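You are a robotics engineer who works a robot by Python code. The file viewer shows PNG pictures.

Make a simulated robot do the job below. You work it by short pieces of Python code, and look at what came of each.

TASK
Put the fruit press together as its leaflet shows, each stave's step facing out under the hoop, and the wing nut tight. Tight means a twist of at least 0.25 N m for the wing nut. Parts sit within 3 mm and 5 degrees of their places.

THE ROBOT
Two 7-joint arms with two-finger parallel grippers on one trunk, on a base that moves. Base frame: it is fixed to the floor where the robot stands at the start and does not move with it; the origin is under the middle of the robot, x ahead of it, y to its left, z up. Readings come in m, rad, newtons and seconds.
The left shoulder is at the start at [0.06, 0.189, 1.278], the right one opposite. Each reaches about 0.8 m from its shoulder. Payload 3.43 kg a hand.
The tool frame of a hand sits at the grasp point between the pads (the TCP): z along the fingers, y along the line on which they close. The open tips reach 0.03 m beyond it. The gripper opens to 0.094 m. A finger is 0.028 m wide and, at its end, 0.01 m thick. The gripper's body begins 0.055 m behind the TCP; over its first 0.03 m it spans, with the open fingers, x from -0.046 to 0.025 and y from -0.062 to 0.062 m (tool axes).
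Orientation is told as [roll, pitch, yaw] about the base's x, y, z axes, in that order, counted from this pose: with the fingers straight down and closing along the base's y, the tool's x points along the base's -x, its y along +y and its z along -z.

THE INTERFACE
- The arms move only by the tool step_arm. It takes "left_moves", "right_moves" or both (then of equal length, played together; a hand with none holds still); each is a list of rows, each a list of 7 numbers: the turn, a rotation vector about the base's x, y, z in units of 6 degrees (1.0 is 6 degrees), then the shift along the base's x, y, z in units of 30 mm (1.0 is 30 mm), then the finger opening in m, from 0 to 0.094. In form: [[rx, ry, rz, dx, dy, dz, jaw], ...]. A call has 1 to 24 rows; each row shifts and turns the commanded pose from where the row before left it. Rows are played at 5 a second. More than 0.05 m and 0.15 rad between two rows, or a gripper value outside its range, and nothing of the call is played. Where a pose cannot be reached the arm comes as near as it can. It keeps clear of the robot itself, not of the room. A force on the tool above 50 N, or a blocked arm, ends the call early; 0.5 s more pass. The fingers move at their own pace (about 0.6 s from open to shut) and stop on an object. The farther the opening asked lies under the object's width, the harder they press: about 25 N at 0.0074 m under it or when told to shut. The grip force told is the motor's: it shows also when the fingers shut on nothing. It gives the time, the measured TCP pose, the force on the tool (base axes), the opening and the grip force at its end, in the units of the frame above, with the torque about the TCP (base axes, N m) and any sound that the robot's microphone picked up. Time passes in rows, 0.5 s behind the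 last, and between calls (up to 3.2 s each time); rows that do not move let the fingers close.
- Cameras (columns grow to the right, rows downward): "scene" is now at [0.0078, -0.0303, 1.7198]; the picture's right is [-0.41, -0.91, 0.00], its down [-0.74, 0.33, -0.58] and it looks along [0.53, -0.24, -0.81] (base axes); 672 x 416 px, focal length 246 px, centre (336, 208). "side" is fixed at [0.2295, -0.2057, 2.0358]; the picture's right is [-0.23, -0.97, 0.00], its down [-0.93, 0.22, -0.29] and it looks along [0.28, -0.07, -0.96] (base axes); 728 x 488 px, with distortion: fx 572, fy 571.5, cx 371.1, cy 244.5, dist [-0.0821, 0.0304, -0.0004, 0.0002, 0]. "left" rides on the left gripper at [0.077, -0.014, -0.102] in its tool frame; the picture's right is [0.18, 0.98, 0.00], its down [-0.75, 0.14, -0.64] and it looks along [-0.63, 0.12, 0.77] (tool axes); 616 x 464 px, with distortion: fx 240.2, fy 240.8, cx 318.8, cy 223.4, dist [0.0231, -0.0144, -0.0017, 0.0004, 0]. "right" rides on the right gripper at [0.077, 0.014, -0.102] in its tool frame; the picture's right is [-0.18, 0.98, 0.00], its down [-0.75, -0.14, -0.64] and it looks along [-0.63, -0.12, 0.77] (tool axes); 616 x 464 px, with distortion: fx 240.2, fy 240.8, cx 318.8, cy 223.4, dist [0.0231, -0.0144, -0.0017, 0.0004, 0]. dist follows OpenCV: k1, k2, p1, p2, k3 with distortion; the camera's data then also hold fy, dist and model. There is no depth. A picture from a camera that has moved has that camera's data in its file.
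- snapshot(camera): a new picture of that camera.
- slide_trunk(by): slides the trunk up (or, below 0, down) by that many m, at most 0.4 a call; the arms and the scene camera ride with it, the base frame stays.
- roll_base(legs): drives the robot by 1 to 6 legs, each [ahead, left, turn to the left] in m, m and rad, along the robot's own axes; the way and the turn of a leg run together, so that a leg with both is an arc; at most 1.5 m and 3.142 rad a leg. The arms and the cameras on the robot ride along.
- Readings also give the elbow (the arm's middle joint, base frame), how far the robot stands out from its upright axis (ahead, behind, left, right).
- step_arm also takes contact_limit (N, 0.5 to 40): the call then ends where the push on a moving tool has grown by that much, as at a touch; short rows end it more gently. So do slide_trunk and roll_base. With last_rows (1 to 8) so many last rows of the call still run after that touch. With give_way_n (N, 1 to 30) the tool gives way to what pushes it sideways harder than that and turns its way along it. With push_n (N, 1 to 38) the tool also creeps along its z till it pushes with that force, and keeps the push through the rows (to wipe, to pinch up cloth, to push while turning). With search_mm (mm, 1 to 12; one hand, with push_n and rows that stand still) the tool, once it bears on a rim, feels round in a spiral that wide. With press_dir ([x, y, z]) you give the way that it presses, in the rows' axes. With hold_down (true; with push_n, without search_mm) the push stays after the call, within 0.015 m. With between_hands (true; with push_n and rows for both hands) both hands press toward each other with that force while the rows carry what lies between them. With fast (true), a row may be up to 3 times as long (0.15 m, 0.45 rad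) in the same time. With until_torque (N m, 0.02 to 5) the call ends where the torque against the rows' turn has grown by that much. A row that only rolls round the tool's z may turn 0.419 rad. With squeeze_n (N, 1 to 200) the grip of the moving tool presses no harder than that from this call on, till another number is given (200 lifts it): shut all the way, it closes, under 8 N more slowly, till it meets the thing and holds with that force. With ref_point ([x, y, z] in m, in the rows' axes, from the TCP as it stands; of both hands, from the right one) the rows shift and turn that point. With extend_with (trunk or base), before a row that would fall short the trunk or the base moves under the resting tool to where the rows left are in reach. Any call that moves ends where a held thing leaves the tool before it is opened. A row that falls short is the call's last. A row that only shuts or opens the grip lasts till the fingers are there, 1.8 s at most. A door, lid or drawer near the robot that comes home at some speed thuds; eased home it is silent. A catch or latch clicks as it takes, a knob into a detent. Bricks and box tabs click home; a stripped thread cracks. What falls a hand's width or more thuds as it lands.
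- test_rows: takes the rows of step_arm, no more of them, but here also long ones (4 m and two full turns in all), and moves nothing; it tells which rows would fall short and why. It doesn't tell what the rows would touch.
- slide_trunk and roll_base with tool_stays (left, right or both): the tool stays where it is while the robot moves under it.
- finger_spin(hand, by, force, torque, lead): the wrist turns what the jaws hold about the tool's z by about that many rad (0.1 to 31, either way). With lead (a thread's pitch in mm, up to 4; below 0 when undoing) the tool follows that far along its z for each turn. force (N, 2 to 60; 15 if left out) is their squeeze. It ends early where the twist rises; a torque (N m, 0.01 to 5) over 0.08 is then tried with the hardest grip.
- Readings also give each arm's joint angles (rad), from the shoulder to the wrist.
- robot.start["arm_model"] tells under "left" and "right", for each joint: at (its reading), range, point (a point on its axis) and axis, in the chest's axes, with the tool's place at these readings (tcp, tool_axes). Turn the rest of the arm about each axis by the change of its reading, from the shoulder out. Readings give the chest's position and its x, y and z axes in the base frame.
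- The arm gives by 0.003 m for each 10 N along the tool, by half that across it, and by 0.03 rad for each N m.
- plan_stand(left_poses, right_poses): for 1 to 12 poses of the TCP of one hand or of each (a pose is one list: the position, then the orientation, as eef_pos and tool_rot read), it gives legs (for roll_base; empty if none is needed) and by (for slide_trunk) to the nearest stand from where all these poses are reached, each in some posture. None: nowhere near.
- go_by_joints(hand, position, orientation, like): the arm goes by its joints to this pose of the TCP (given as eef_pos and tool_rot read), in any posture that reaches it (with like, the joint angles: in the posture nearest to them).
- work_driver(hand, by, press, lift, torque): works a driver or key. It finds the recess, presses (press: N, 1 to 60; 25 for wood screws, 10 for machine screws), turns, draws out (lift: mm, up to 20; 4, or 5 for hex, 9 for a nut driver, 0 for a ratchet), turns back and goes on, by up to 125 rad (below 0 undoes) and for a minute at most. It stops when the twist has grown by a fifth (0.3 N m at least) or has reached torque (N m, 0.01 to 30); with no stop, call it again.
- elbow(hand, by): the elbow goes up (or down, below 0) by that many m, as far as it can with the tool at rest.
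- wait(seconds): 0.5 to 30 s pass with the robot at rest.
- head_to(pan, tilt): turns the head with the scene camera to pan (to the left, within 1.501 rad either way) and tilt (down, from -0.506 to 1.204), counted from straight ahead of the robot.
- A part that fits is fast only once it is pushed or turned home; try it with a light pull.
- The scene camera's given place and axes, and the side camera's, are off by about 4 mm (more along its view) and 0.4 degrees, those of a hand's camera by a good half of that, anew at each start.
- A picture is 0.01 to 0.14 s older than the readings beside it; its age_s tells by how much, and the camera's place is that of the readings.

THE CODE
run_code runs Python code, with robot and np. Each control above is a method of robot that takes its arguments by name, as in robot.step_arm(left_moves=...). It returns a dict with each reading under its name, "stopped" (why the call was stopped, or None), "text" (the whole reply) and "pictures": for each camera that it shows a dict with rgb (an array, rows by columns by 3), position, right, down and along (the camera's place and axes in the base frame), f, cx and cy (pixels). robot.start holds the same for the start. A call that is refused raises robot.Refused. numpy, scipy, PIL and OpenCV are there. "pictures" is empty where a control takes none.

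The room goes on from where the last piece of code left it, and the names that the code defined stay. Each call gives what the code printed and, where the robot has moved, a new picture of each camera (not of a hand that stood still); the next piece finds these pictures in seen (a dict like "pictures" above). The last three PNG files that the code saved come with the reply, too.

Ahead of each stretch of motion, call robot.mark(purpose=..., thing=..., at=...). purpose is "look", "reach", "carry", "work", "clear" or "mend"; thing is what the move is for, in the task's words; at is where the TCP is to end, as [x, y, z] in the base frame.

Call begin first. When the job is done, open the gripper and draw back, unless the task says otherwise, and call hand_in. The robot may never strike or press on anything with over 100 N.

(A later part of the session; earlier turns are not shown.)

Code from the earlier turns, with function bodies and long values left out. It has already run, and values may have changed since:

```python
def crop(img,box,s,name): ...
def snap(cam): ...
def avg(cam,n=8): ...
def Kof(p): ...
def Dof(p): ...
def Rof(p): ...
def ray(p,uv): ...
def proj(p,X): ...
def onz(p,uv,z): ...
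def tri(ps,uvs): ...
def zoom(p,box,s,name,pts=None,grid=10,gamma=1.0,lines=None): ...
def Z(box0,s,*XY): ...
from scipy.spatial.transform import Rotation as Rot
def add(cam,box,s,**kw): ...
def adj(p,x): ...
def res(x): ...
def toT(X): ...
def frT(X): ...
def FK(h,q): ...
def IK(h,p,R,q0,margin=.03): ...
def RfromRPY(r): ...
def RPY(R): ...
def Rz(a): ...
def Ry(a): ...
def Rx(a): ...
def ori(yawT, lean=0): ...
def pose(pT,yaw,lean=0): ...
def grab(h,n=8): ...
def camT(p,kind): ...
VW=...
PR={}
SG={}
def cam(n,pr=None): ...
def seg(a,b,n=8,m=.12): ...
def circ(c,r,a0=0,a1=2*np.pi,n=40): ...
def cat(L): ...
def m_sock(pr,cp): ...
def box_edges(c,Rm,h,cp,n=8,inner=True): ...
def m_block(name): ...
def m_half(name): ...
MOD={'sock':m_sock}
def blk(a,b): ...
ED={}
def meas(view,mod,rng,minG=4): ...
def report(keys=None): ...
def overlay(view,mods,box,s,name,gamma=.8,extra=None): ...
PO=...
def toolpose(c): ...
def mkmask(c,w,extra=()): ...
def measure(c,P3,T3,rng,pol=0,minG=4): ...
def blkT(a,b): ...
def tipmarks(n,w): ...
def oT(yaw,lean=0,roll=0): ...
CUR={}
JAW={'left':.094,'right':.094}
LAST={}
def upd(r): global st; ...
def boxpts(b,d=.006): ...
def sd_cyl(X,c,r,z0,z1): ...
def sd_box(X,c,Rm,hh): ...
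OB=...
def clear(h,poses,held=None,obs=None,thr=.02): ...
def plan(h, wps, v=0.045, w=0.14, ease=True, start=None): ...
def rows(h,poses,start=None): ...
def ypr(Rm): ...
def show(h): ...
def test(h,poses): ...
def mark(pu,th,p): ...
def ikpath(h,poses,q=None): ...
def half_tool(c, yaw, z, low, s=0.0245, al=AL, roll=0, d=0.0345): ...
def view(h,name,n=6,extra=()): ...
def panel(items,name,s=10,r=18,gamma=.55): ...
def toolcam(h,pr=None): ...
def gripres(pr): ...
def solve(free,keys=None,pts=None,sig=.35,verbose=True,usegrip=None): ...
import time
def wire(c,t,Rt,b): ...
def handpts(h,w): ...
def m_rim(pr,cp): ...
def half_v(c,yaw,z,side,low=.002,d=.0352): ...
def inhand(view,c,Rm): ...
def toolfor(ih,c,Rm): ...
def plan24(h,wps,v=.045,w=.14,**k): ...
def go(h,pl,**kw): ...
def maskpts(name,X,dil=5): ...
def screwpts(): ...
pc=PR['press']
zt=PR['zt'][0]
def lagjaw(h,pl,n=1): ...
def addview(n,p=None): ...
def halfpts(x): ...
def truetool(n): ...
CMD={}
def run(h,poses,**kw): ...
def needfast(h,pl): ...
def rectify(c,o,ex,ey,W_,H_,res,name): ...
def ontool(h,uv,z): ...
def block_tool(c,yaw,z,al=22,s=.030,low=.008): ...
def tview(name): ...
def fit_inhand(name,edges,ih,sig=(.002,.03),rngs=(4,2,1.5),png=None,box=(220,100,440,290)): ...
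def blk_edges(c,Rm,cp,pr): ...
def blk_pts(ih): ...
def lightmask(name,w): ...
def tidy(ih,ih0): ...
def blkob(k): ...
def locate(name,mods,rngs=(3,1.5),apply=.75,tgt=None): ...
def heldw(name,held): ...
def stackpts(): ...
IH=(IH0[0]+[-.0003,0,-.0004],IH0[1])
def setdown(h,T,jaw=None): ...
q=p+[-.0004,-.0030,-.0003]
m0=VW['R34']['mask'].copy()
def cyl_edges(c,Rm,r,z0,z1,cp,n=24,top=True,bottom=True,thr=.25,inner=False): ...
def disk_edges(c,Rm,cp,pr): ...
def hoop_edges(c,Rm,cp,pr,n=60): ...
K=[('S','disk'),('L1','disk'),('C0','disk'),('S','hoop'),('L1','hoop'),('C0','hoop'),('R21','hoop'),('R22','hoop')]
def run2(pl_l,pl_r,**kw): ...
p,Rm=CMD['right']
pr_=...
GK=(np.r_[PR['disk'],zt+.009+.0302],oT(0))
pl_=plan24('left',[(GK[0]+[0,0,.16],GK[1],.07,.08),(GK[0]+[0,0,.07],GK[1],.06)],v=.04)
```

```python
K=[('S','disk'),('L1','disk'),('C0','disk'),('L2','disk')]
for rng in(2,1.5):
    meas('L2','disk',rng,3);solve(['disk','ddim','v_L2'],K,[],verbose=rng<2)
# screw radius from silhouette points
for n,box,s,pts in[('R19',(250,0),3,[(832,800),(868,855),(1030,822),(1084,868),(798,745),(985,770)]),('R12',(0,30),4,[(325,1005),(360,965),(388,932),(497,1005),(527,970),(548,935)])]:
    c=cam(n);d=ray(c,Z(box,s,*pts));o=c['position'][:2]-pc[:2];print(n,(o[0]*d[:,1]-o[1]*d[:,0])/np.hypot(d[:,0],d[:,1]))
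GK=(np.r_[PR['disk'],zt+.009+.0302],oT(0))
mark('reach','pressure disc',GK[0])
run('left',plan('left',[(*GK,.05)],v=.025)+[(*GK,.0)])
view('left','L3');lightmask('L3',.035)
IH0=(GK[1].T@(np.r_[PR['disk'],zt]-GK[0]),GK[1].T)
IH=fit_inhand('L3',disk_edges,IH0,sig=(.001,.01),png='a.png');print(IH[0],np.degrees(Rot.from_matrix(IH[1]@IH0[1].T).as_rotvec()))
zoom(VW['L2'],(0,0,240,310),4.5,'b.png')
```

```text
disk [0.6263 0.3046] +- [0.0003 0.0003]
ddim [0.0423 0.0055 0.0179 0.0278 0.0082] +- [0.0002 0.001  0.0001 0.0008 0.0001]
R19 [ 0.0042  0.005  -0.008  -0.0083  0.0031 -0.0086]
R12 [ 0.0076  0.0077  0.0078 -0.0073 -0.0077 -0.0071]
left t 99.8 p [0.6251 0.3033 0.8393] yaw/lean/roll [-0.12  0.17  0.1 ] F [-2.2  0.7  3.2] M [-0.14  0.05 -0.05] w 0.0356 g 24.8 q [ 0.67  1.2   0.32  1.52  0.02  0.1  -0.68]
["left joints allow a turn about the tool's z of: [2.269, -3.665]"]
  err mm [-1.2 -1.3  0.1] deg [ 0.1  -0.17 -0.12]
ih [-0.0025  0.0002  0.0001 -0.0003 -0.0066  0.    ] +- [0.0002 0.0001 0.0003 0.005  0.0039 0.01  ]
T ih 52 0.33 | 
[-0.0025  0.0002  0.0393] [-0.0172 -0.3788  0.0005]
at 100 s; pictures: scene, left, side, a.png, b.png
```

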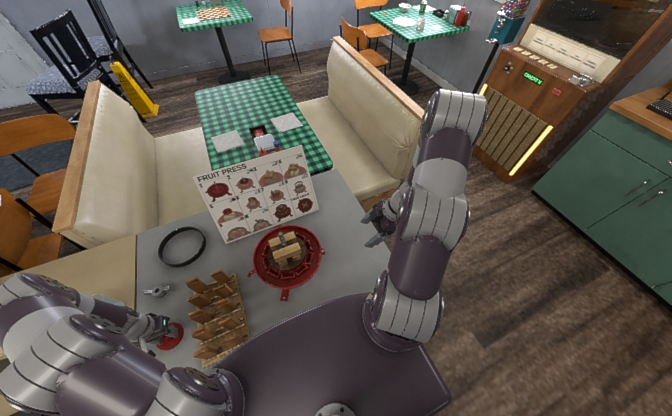

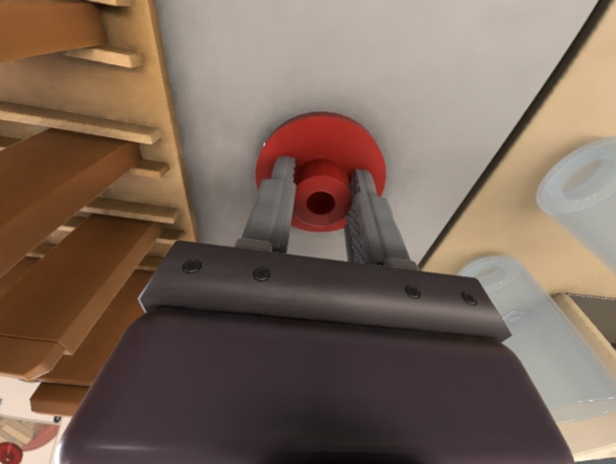

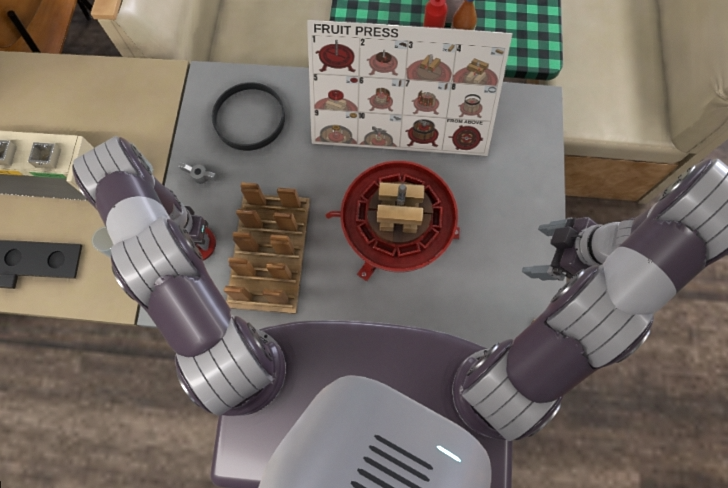

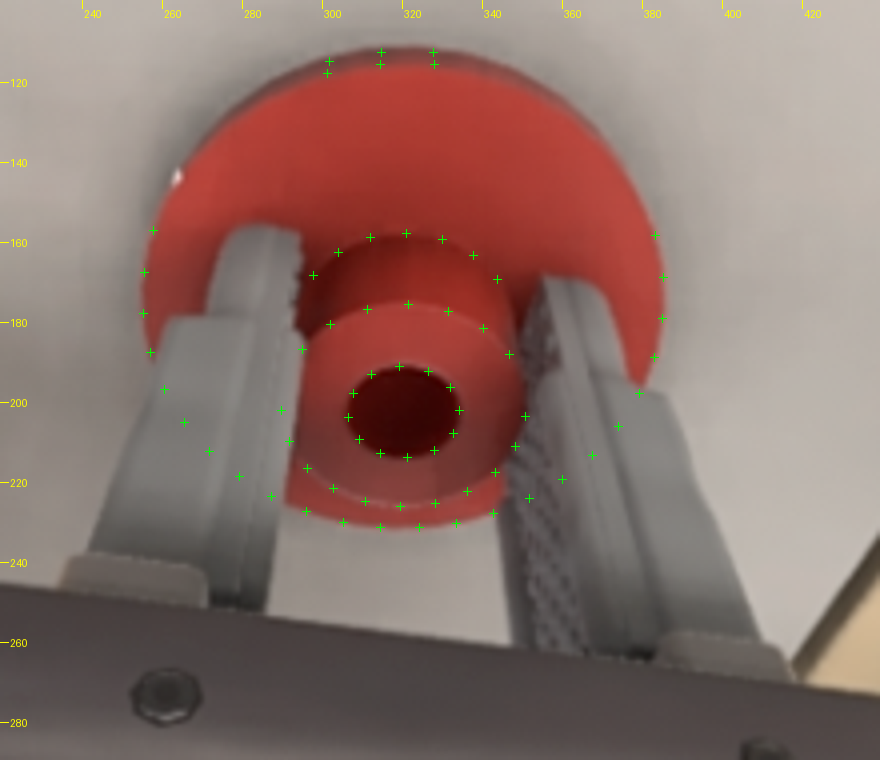

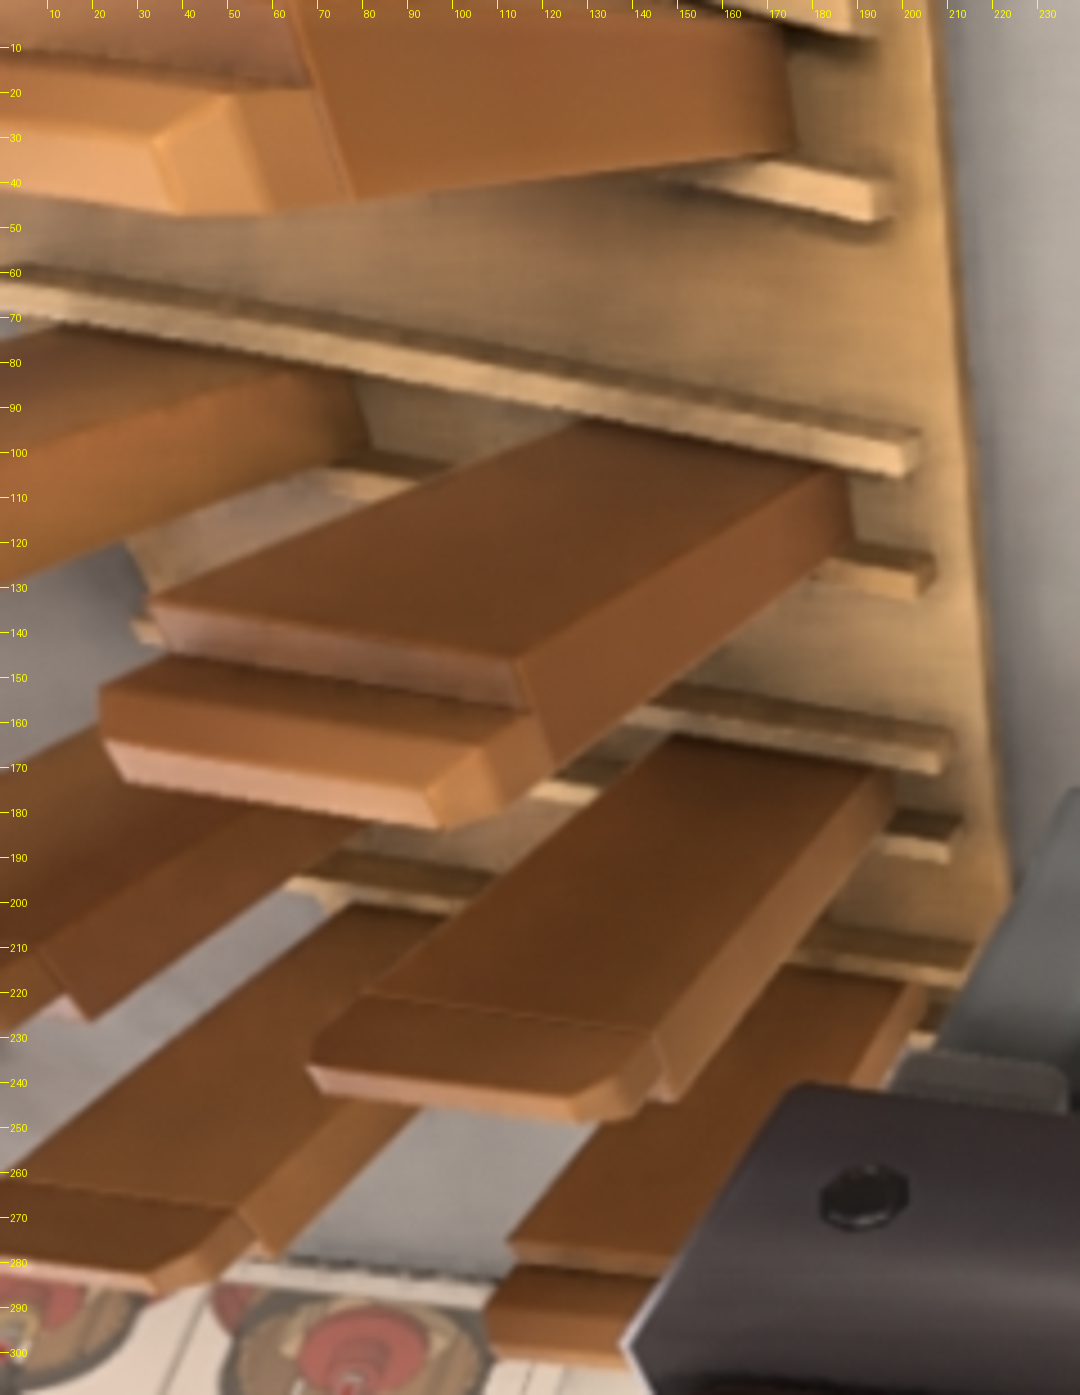

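```python
ZTOP=1.046
def diskpts(ih):return np.concatenate([circ([0,0,z],r,n=24)[0] for r,z in[(.0425,0),(.0425,.006),(.02,0),(.018,.028)]])@ih[1].T+ih[0]
IH=(IH[0],IH0[1]);held=diskpts(IH)
T=toolfor(IH,np.r_[pc[:2],ZTOP+.008],np.eye(3));p=CUR['left'][0]
OB['rack']=lambda X:sd_box(X,np.array([.615,.14,.87]),np.eye(3),np.array([.125,.07,.07]))
pl=plan24('left',[(p+[0,0,.20],None,None,.06),([.68,.0,1.125],T[1],None,.07),(T[0]+[0,0,.02],T[1],None,.012),(*T,None)],v=.042)
print(len(pl),clear('left',pl,held,thr=.025));test('left',pl)
mark('carry','pressure disc',T[0]-[0,0,.083])
go('left',pl)
view('left','L4');lightmask('L4',.035)
IH2=fit_inhand('L4',disk_edges,IH,sig=(.001,.01),png='a.png');print(IH2[0],np.degrees(Rot.from_matrix(IH2[1]@IH0[1].T).as_rotvec()))
overlay('L4',['sock','b4','b3'],(200,20,450,220),5,'b.png')
```

```text
18 {('fing', 'screw'): (0.0193, 17), ('held', 'table'): (0.024, 0), ('held', 'screw'): (0.0156, 17)}
test: every row is in reach
left t 103.9 p [ 0.6962 -0.1487  1.0955] yaw/lean/roll [-0.11  0.16  0.09] F [ 0.5  0.4 -4.3] M [ 0.02 -0.02  0.02] w 0.0356 g 24.4 q [-0.55  0.64  0.17  1.68 -0.01  0.64  0.55]
["left joints allow a turn about the tool's z of: [3.491, -2.443]"]
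  err mm [ 0.1 -1.5  2.2] deg [ 0.09 -0.16 -0.11]
ih [-0.0002  0.      0.0001 -0.     -0.0071 -0.    ] +- [0.0002 0.0001 0.0003 0.0052 0.0039 0.01  ]
T ih 50 0.28 | 
[-0.0026  0.0002  0.0394] [-0.0025 -0.4083 -0.0002]
at 104 s; pictures: scene, left, side, a.png, b.png
```

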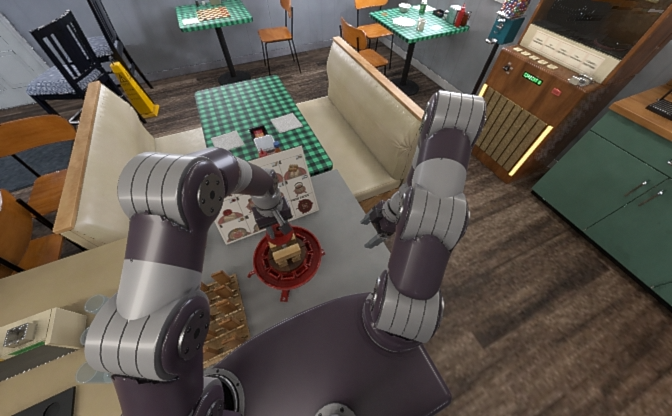

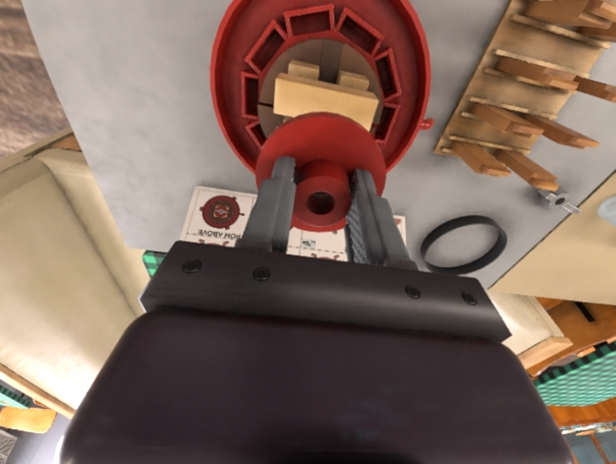

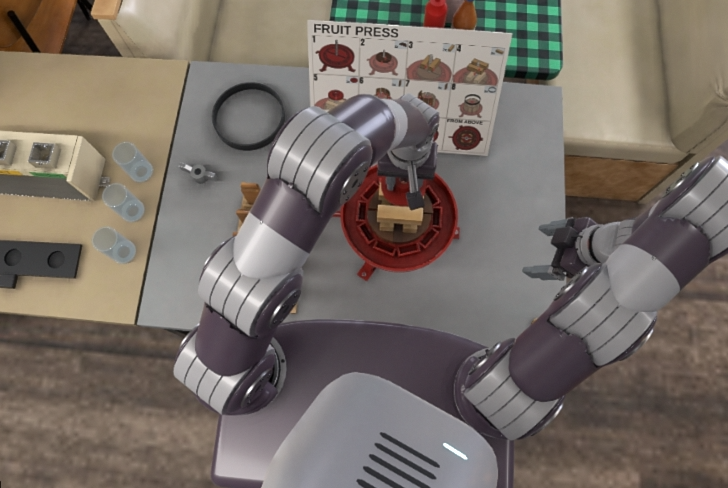

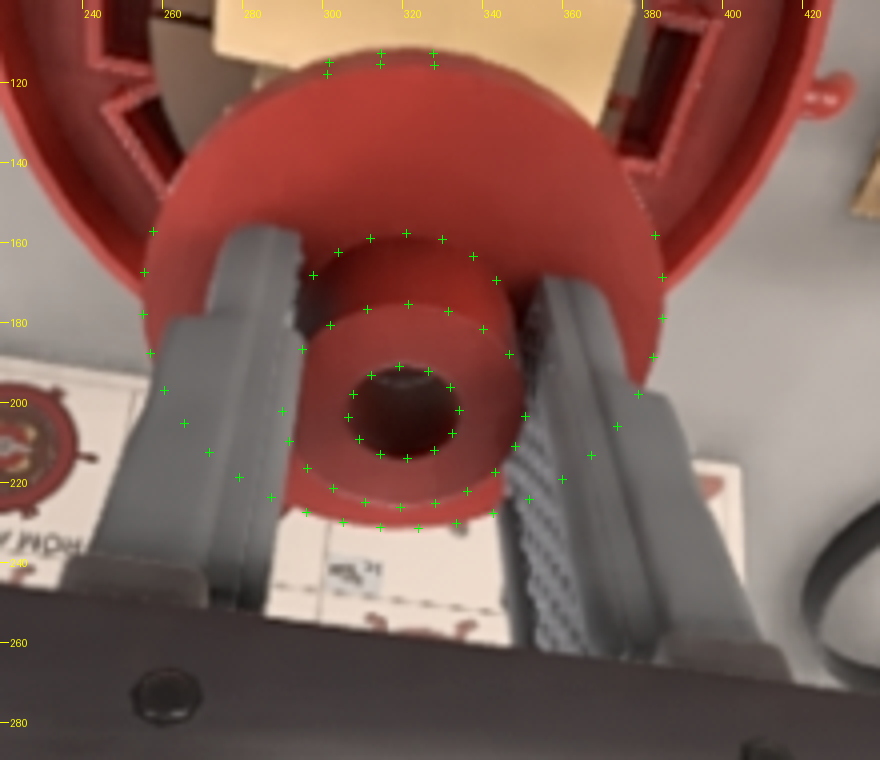

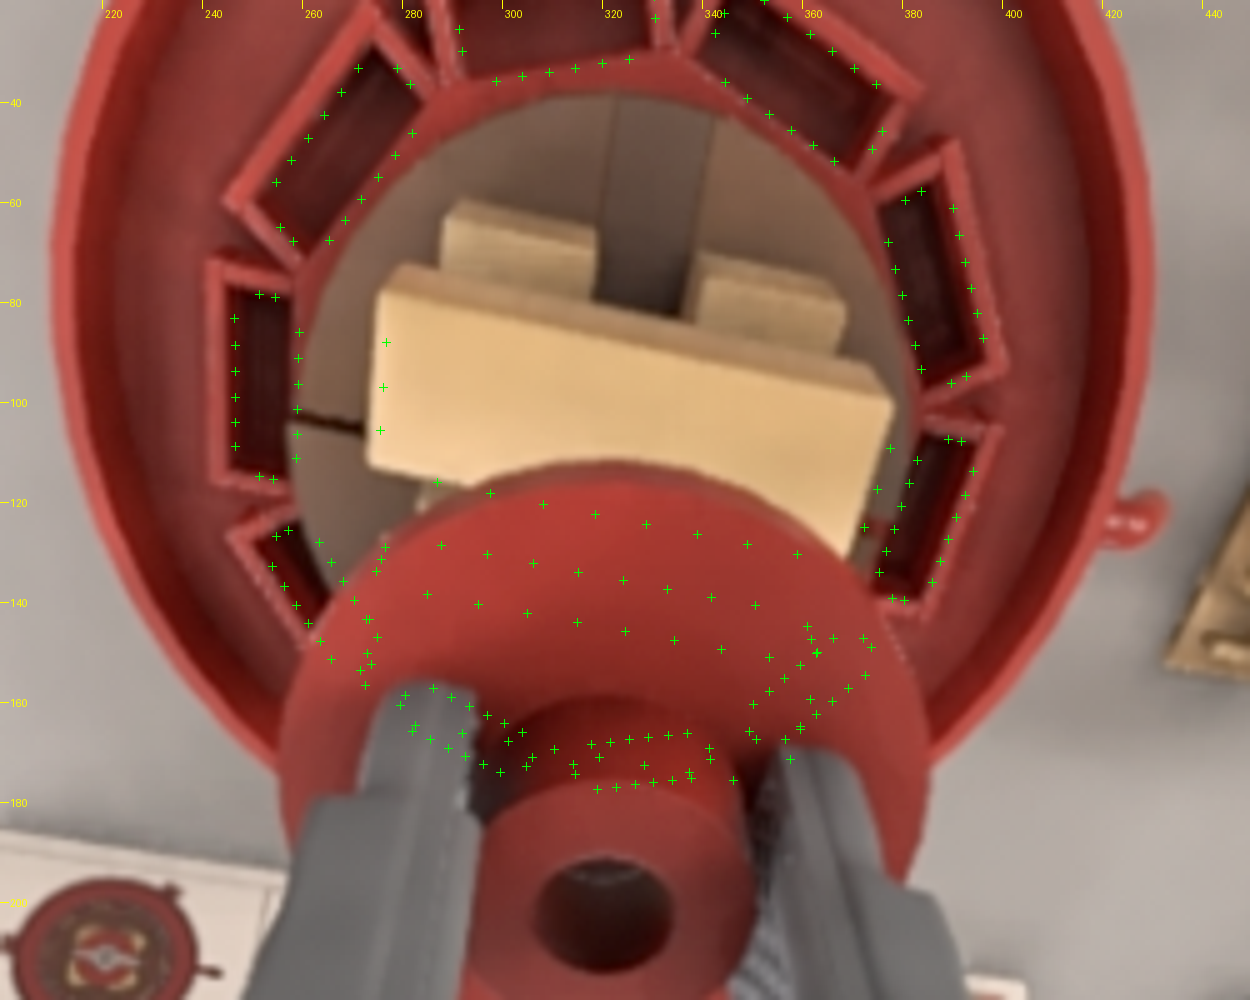

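```python
m0=VW['L4']['mask'].copy();maskpts('L4',heldw('L4',held),7);m1=VW['L4']['mask'].copy();maskpts('L4',stackpts(),3)
t,Rt=locate('L4',['sock'],apply=0);print('disc centre - screw',(t+Rt@IH2[0]-np.r_[pc[:2],ZTOP])*1e3,PR['v_L4'])
# global refit with the close views
PR['bdim']=np.array([.09,.028,.028])
for k in list(ED):
    if k[1] in('b1','b2','b3','b4','h1d','h2d','h2e','h2f','hoop'):del ED[k]
VW['L4']['mask']=m1
for rng in(3,1.5):meas('L4','b4',rng)
for v,m in[('R34','b4'),('S10','b4')]:meas(v,m,1.5)
used={v for v,m in ED}|{v for v,_,_ in PO}
free=[k for k in PR if k.startswith('m_') or (k.startswith('v_') and k[2:] in used) or k.startswith('p_')]+['press','zt','bdim','hdim','bA','bB','bC','bD','h1','h2','h2b','bC2','grip','disk','ddim','b4']
t0=time.time();solve(free,verbose=['m_left','m_right','press','zt','bdim','hdim','disk','ddim','grip','b4']);print(time.time()-t0,PR['p_top'])
pc=PR['press'];zt=PR['zt'][0];E=Rz(pc[3])[:,0]
IH2=fit_inhand('L4',disk_edges,IH,sig=(.001,.005))
t,Rt=truetool('L4');print(t,ypr(Rt),'disc centre - screw',(t+Rt@IH2[0]-np.r_[pc[:2],ZTOP])*1e3,PR['v_L4'],CMD['left'][0])
```

```text
located [ 0.6959 -0.1479  1.0942] [-0.09  0.18  0.16] vs read [-0.3  0.8 -1.2] L4 sock 84 0.26 | 
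disc centre - screw [ 0.0813 -0.5545  8.8632] [ 0.0009  0.      0.001  -0.0006  0.001   0.0004]
m_left [-0.0015  0.0009 -0.0029 -0.0024 -0.0001 -0.0004] +- [0.0002 0.0005 0.0005 0.0012 0.0009 0.0009]
m_right [-0.002  -0.001   0.0008 -0.0006 -0.0033  0.0008] +- [0.0001 0.0005 0.0005 0.0008 0.0008 0.0006]
press [ 0.6987 -0.1471  0.8982 -0.0034  0.0715  0.0858  0.0191] +- [0.0002 0.0002 0.0006 0.001  0.0001 0.0001 0.    ]
zt [0.8004] +- [0.0006]
bdim [0.0894 0.0276 0.0268] +- [0.0001 0.0001 0.0001]
hdim [0.0677 0.0027 0.0155 0.009  0.009 ] +- [0.0002 0.0002 0.0001 0.001  0.001 ]
grip [ 0.0135  0.0477  0.0299  0.0246  0.0214  0.039  -0.0645] +- [0.0001 0.0002 0.0007 0.0005 0.0002 0.0004 0.0007]
disk [0.6264 0.3046] +- [0.0005 0.0005]
ddim [0.0422 0.006  0.0179 0.0282 0.0081] +- [0.0002 0.0011 0.0001 0.0009 0.0001]
b4 [ 0.6749 -0.1474  1.5634  0.9435] +- [0.0002 0.0003 0.0036 0.0006]
17.16864323616028 [ 0.6991 -0.147   1.038 ]
ih [0. 0. 0. 0. 0. 0.] +- [0.001 0.001 0.001 0.005 0.005 0.005]

[ 0.6958 -0.148   1.0943] [-0.1   0.17  0.14] disc centre - screw [-0.3394 -0.5697  9.0355] [ 0.0008  0.      0.0009 -0.0003  0.0008  0.0003] [ 0.6961 -0.1478  1.0942]
at 104 s; pictures: none, as the robot has not moved
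```

```python
IH=(np.array([-.0026,.0002,.0394]),IH0[1]);p,Rm=CMD['left']
q=p+[-.0001,.0005,0]
pl=plan('left',[(q+[0,0,-.005],Rm,None,0),(np.r_[q[:2],1.0075],Rm,None)],v=.005,ease=False,start=CMD['left'])
mark('carry','pressure disc',pl[-1][0])
run('left',pl,contact_limit=6)
view('left','L5');lightmask('L5',.035);zoom(VW['L5'],(180,0,470,290),4,'a.png',gamma=.8)
```

```text
left t 105.4 p [ 0.6956 -0.1495  1.08  ] yaw/lean/roll [-0.14  0.29  0.24] F [ 0.9  0.1 -3.3] M [ 0.05 -0.09 -0.02] w 0.0356 g 24.4 q [-0.55  0.67  0.19  1.67 -0.01  0.61  0.56]
STOPPED stopped in row 5 (left hand): the force on the tool changed by as much as was asked; the commanded pose now lies on the row's line, as far along as the tool got
["left joints allow a turn about the tool's z of: [3.491, -2.443]", "stopped in row 5 (left hand): the force on the tool changed by as much as was asked; the commanded pose now lies on the row's line, as far along as the tool got"]
at 105 s; pictures: scene, left, side, a.png
```

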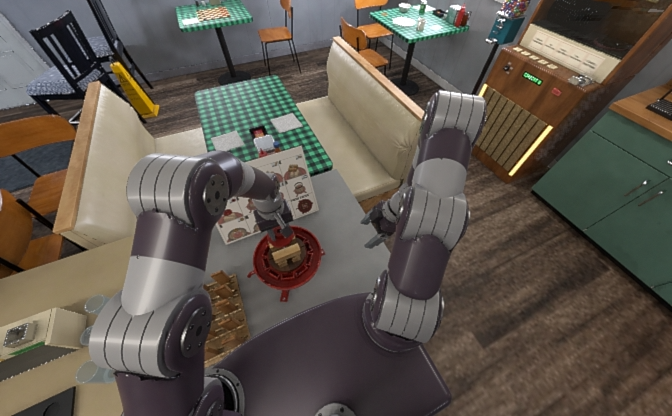

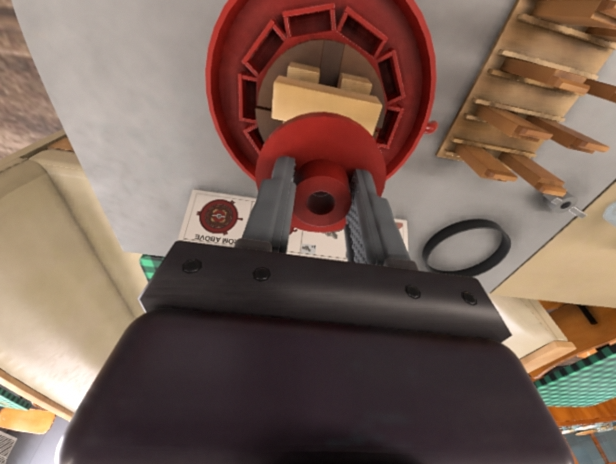

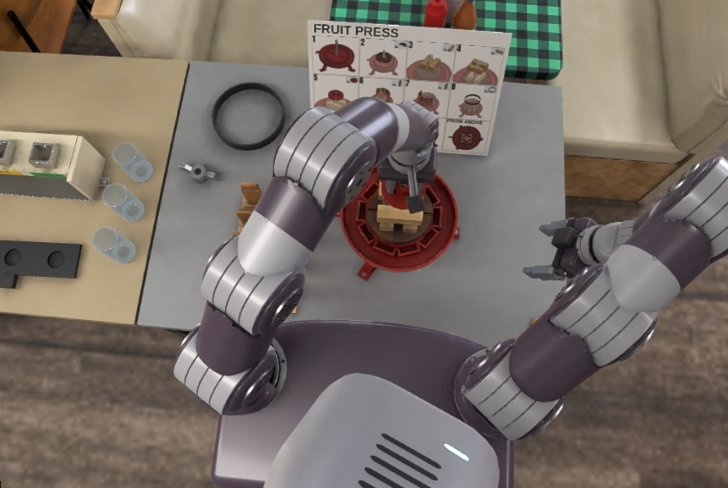

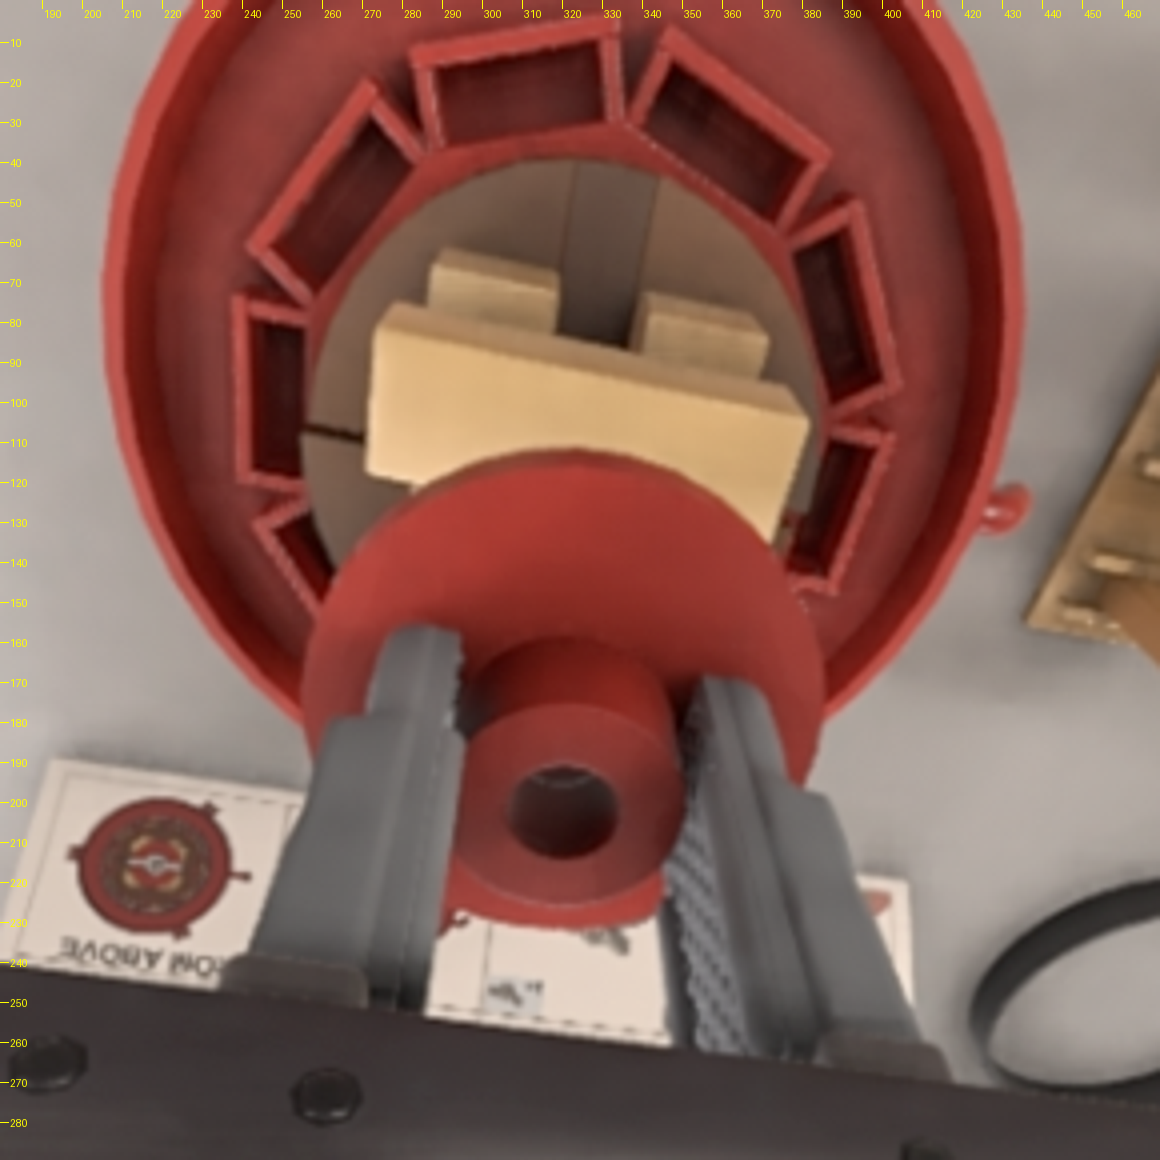

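```python
maskpts('L5',heldw('L5',held),7);m1=VW['L5']['mask'].copy();maskpts('L5',stackpts(),3)
t,Rt=locate('L5',['sock'],apply=0);print('disc centre - screw',(t+Rt@IH[0]-np.r_[pc[:2],ZTOP])*1e3,PR['v_L5'],LAST['left'][0],LAST['left'][2])
addview('C5',camT(avg('scene'),'scene'));addview('S11',camT(avg('side'),'side'))
zoom(VW['C5'],(255,200,315,265),14,'a.png',pts=proj(cam('C5'),held@Rt.T+t),gamma=.8)
zoom(VW['S11'],(365,140,440,225),11,'b.png',pts=proj(cam('S11'),held@Rt.T+t),gamma=.8)
zoom(VW['R1'],(550,200,610,245),18,'c.png',pts=proj(cam('R1'),[np.r_[pc[:2],z] for z in(1.025,1.03,1.035,1.04,1.045)]))
```

```text
located [ 0.6954 -0.1489  1.0799] [-0.13  0.34  0.31] vs read [-0.1  0.5 -0.1] L5 sock 82 0.09 | 
disc centre - screw [-0.4188 -1.3848 -5.4926] [ 0.001   0.0006  0.0006 -0.001   0.0011  0.0005] [ 0.6964 -0.1487  1.0802] [ 0.6947 -0.1502  1.0799]
at 105 s; pictures: a.png, b.png, c.png
```

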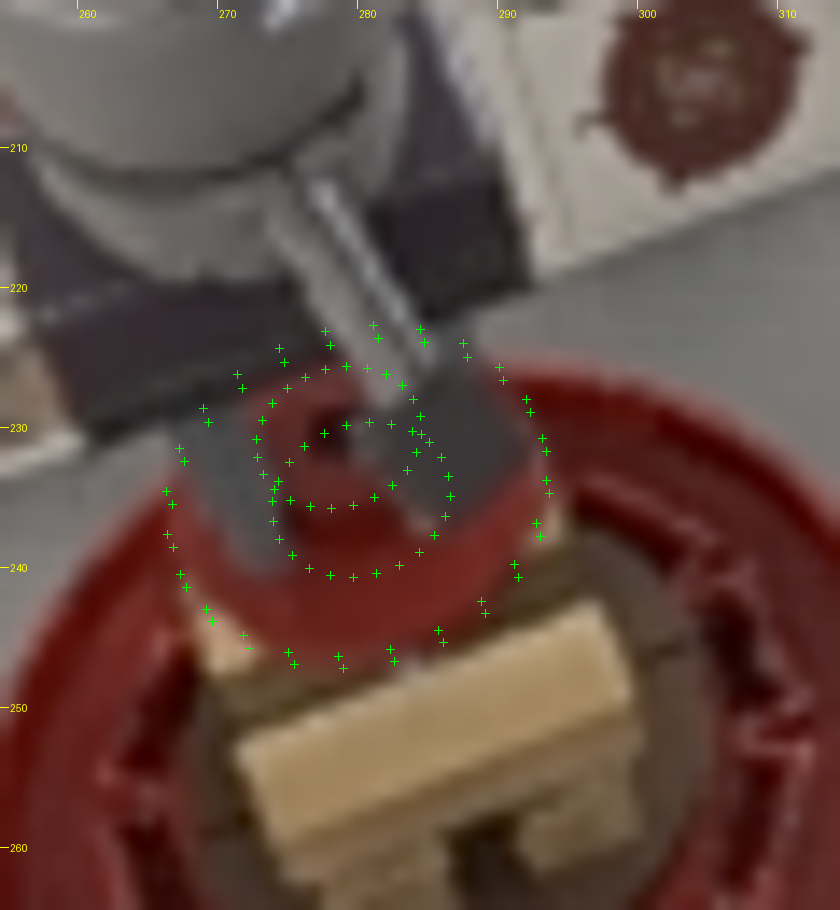

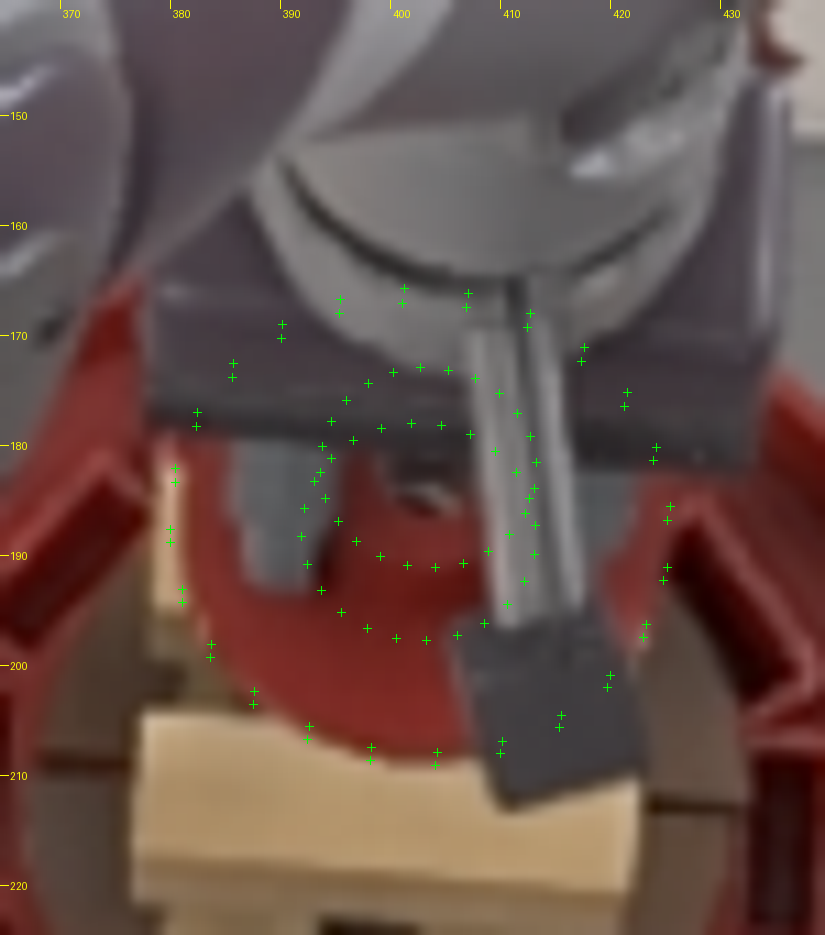

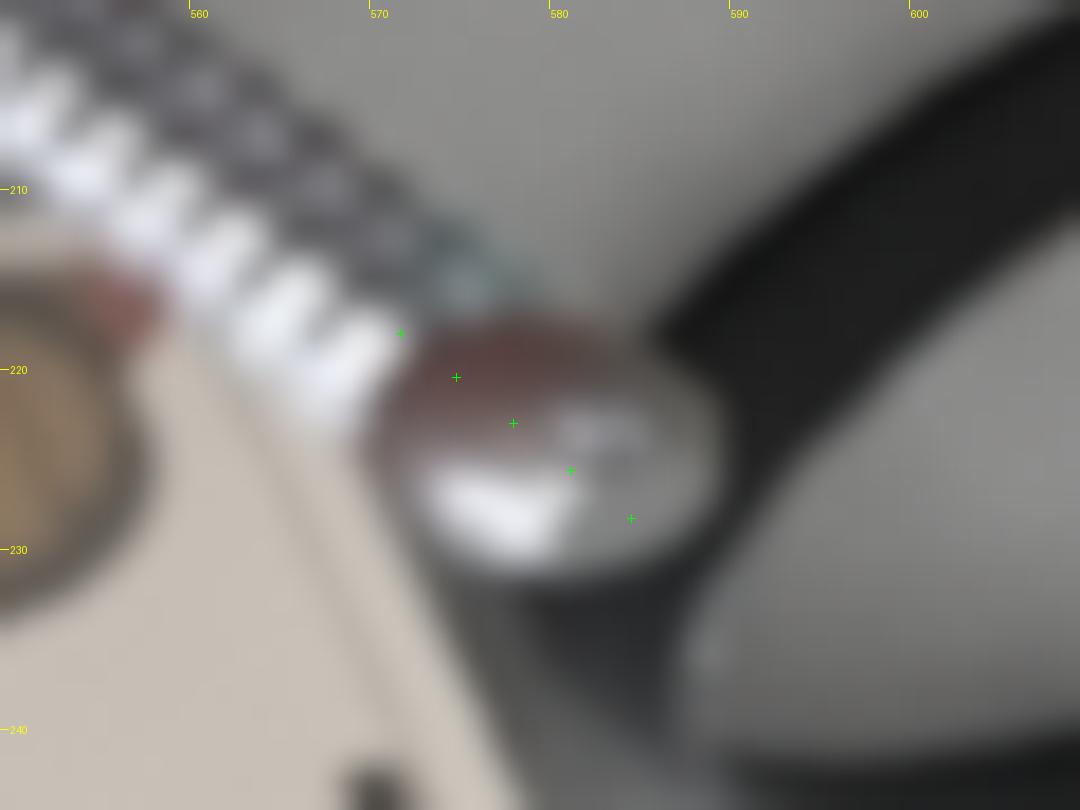

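```python
ZTOP=1.039
CMD['left']=(t,CUR['left'][1]);Rm=oT(0)
q=t+[.0005,.0014,0]
pl=[(q+[0,0,.0003],Rm,0.),(q,Rm,0.)]+plan('left',[(np.r_[q[:2],1.0075],Rm,None)],v=.005,ease=False,start=(q,Rm))
mark('carry','pressure disc',pl[-1][0])
run('left',pl,contact_limit=6)
view('left','L6');lightmask('L6',.035);maskpts('L6',heldw('L6',held),7);maskpts('L6',stackpts(),3)
t,Rt=locate('L6',['sock'],apply=0);print('disc centre - screw',(t+Rt@IH[0]-np.r_[pc[:2],ZTOP])*1e3)
```

```text
left t 109.6 p [ 0.6971 -0.1477  1.0102] yaw/lean/roll [ 0.32  0.01 -0.12] F [ 2.4 -1.  -3.8] M [ 0.03  0.02 -0.02] w 0.0356 g 25.0 q [-0.54  0.81  0.25  1.61  0.    0.47  0.55]
STOPPED stopped in row 17 (left hand): the force on the tool changed by as much as was asked; the commanded pose now lies on the row's line, as far along as the tool got
["left joints allow a turn about the tool's z of: [3.491, -2.443]", "stopped in row 17 (left hand): the force on the tool changed by as much as was asked; the commanded pose now lies on the row's line, as far along as the tool got"]
located [ 0.6965 -0.1471  1.0096] [ 0.36 -0.03 -0.08] vs read [-0.6  0.6 -0.6] L6 sock 71 0.27 | 
disc centre - screw [  0.3571   0.2174 -68.8065]
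at 110 s; pictures: scene, left, side
```

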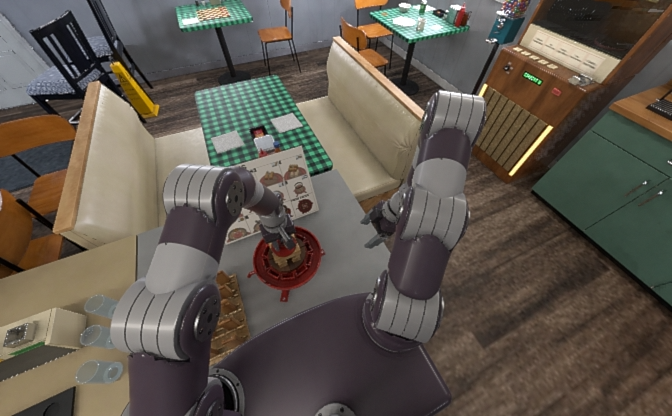

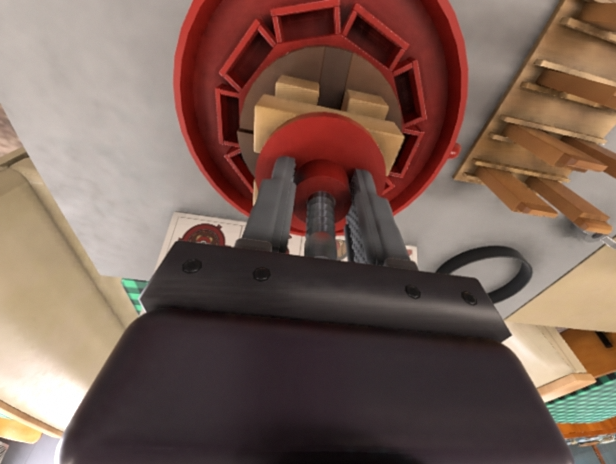

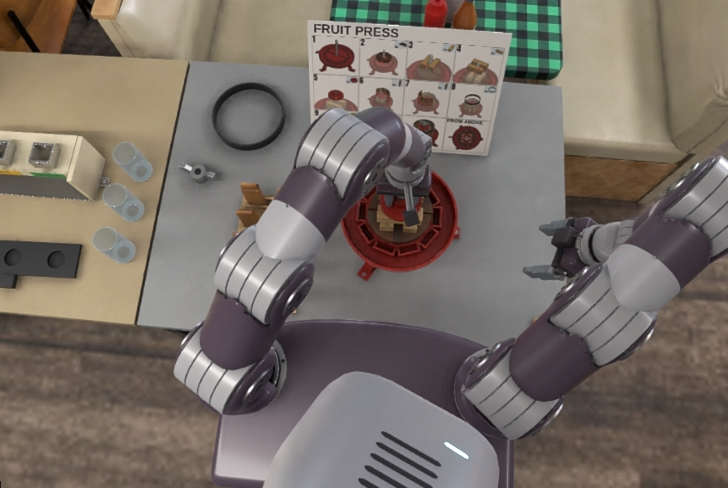

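```python
c=cam('L2');pts=Z((0,0),4.5,(148,599),(519,660),(555,767),(530,710),(170,652),(98,688),(480,748),(104,740),(424,787),(443,829),(125,780),(855,540),(843,475))
for z in(.905,.91,.915,.92):
    q=onz(c,pts,z);print(z,np.linalg.norm(q[0]-q[1]),np.linalg.norm(q[1]-q[2]),q[1],q[2])
print(onz(c,pts[-2:],.805))
zoom(VW['L4'],(420,0,616,230),6,'a.png',gamma=.8);zoom(VW['L6'],(440,0,616,250),5.5,'b.png',gamma=.8);zoom(VW['L3'],(0,0,220,430),3.2,'c.png',gamma=.7)
```

```text
0.905 0.03557383785393444 0.012531623073566478 [0.6099 0.2021 0.905 ] [0.6224 0.2017 0.905 ]
0.91 0.03396105237574343 0.011963485899438728 [0.607 0.206 0.91 ] [0.619  0.2057 0.91  ]
0.915 0.03234826689755238 0.011395348725311089 [0.6042 0.2099 0.915 ] [0.6156 0.2096 0.915 ]
0.92 0.030735481419361336 0.010827211551183338 [0.6014 0.2138 0.92  ] [0.6122 0.2135 0.92  ]
[[0.6299 0.1933 0.805 ]
 [0.6187 0.193  0.805 ]]
at 110 s; pictures: a.png, b.png, c.png
```

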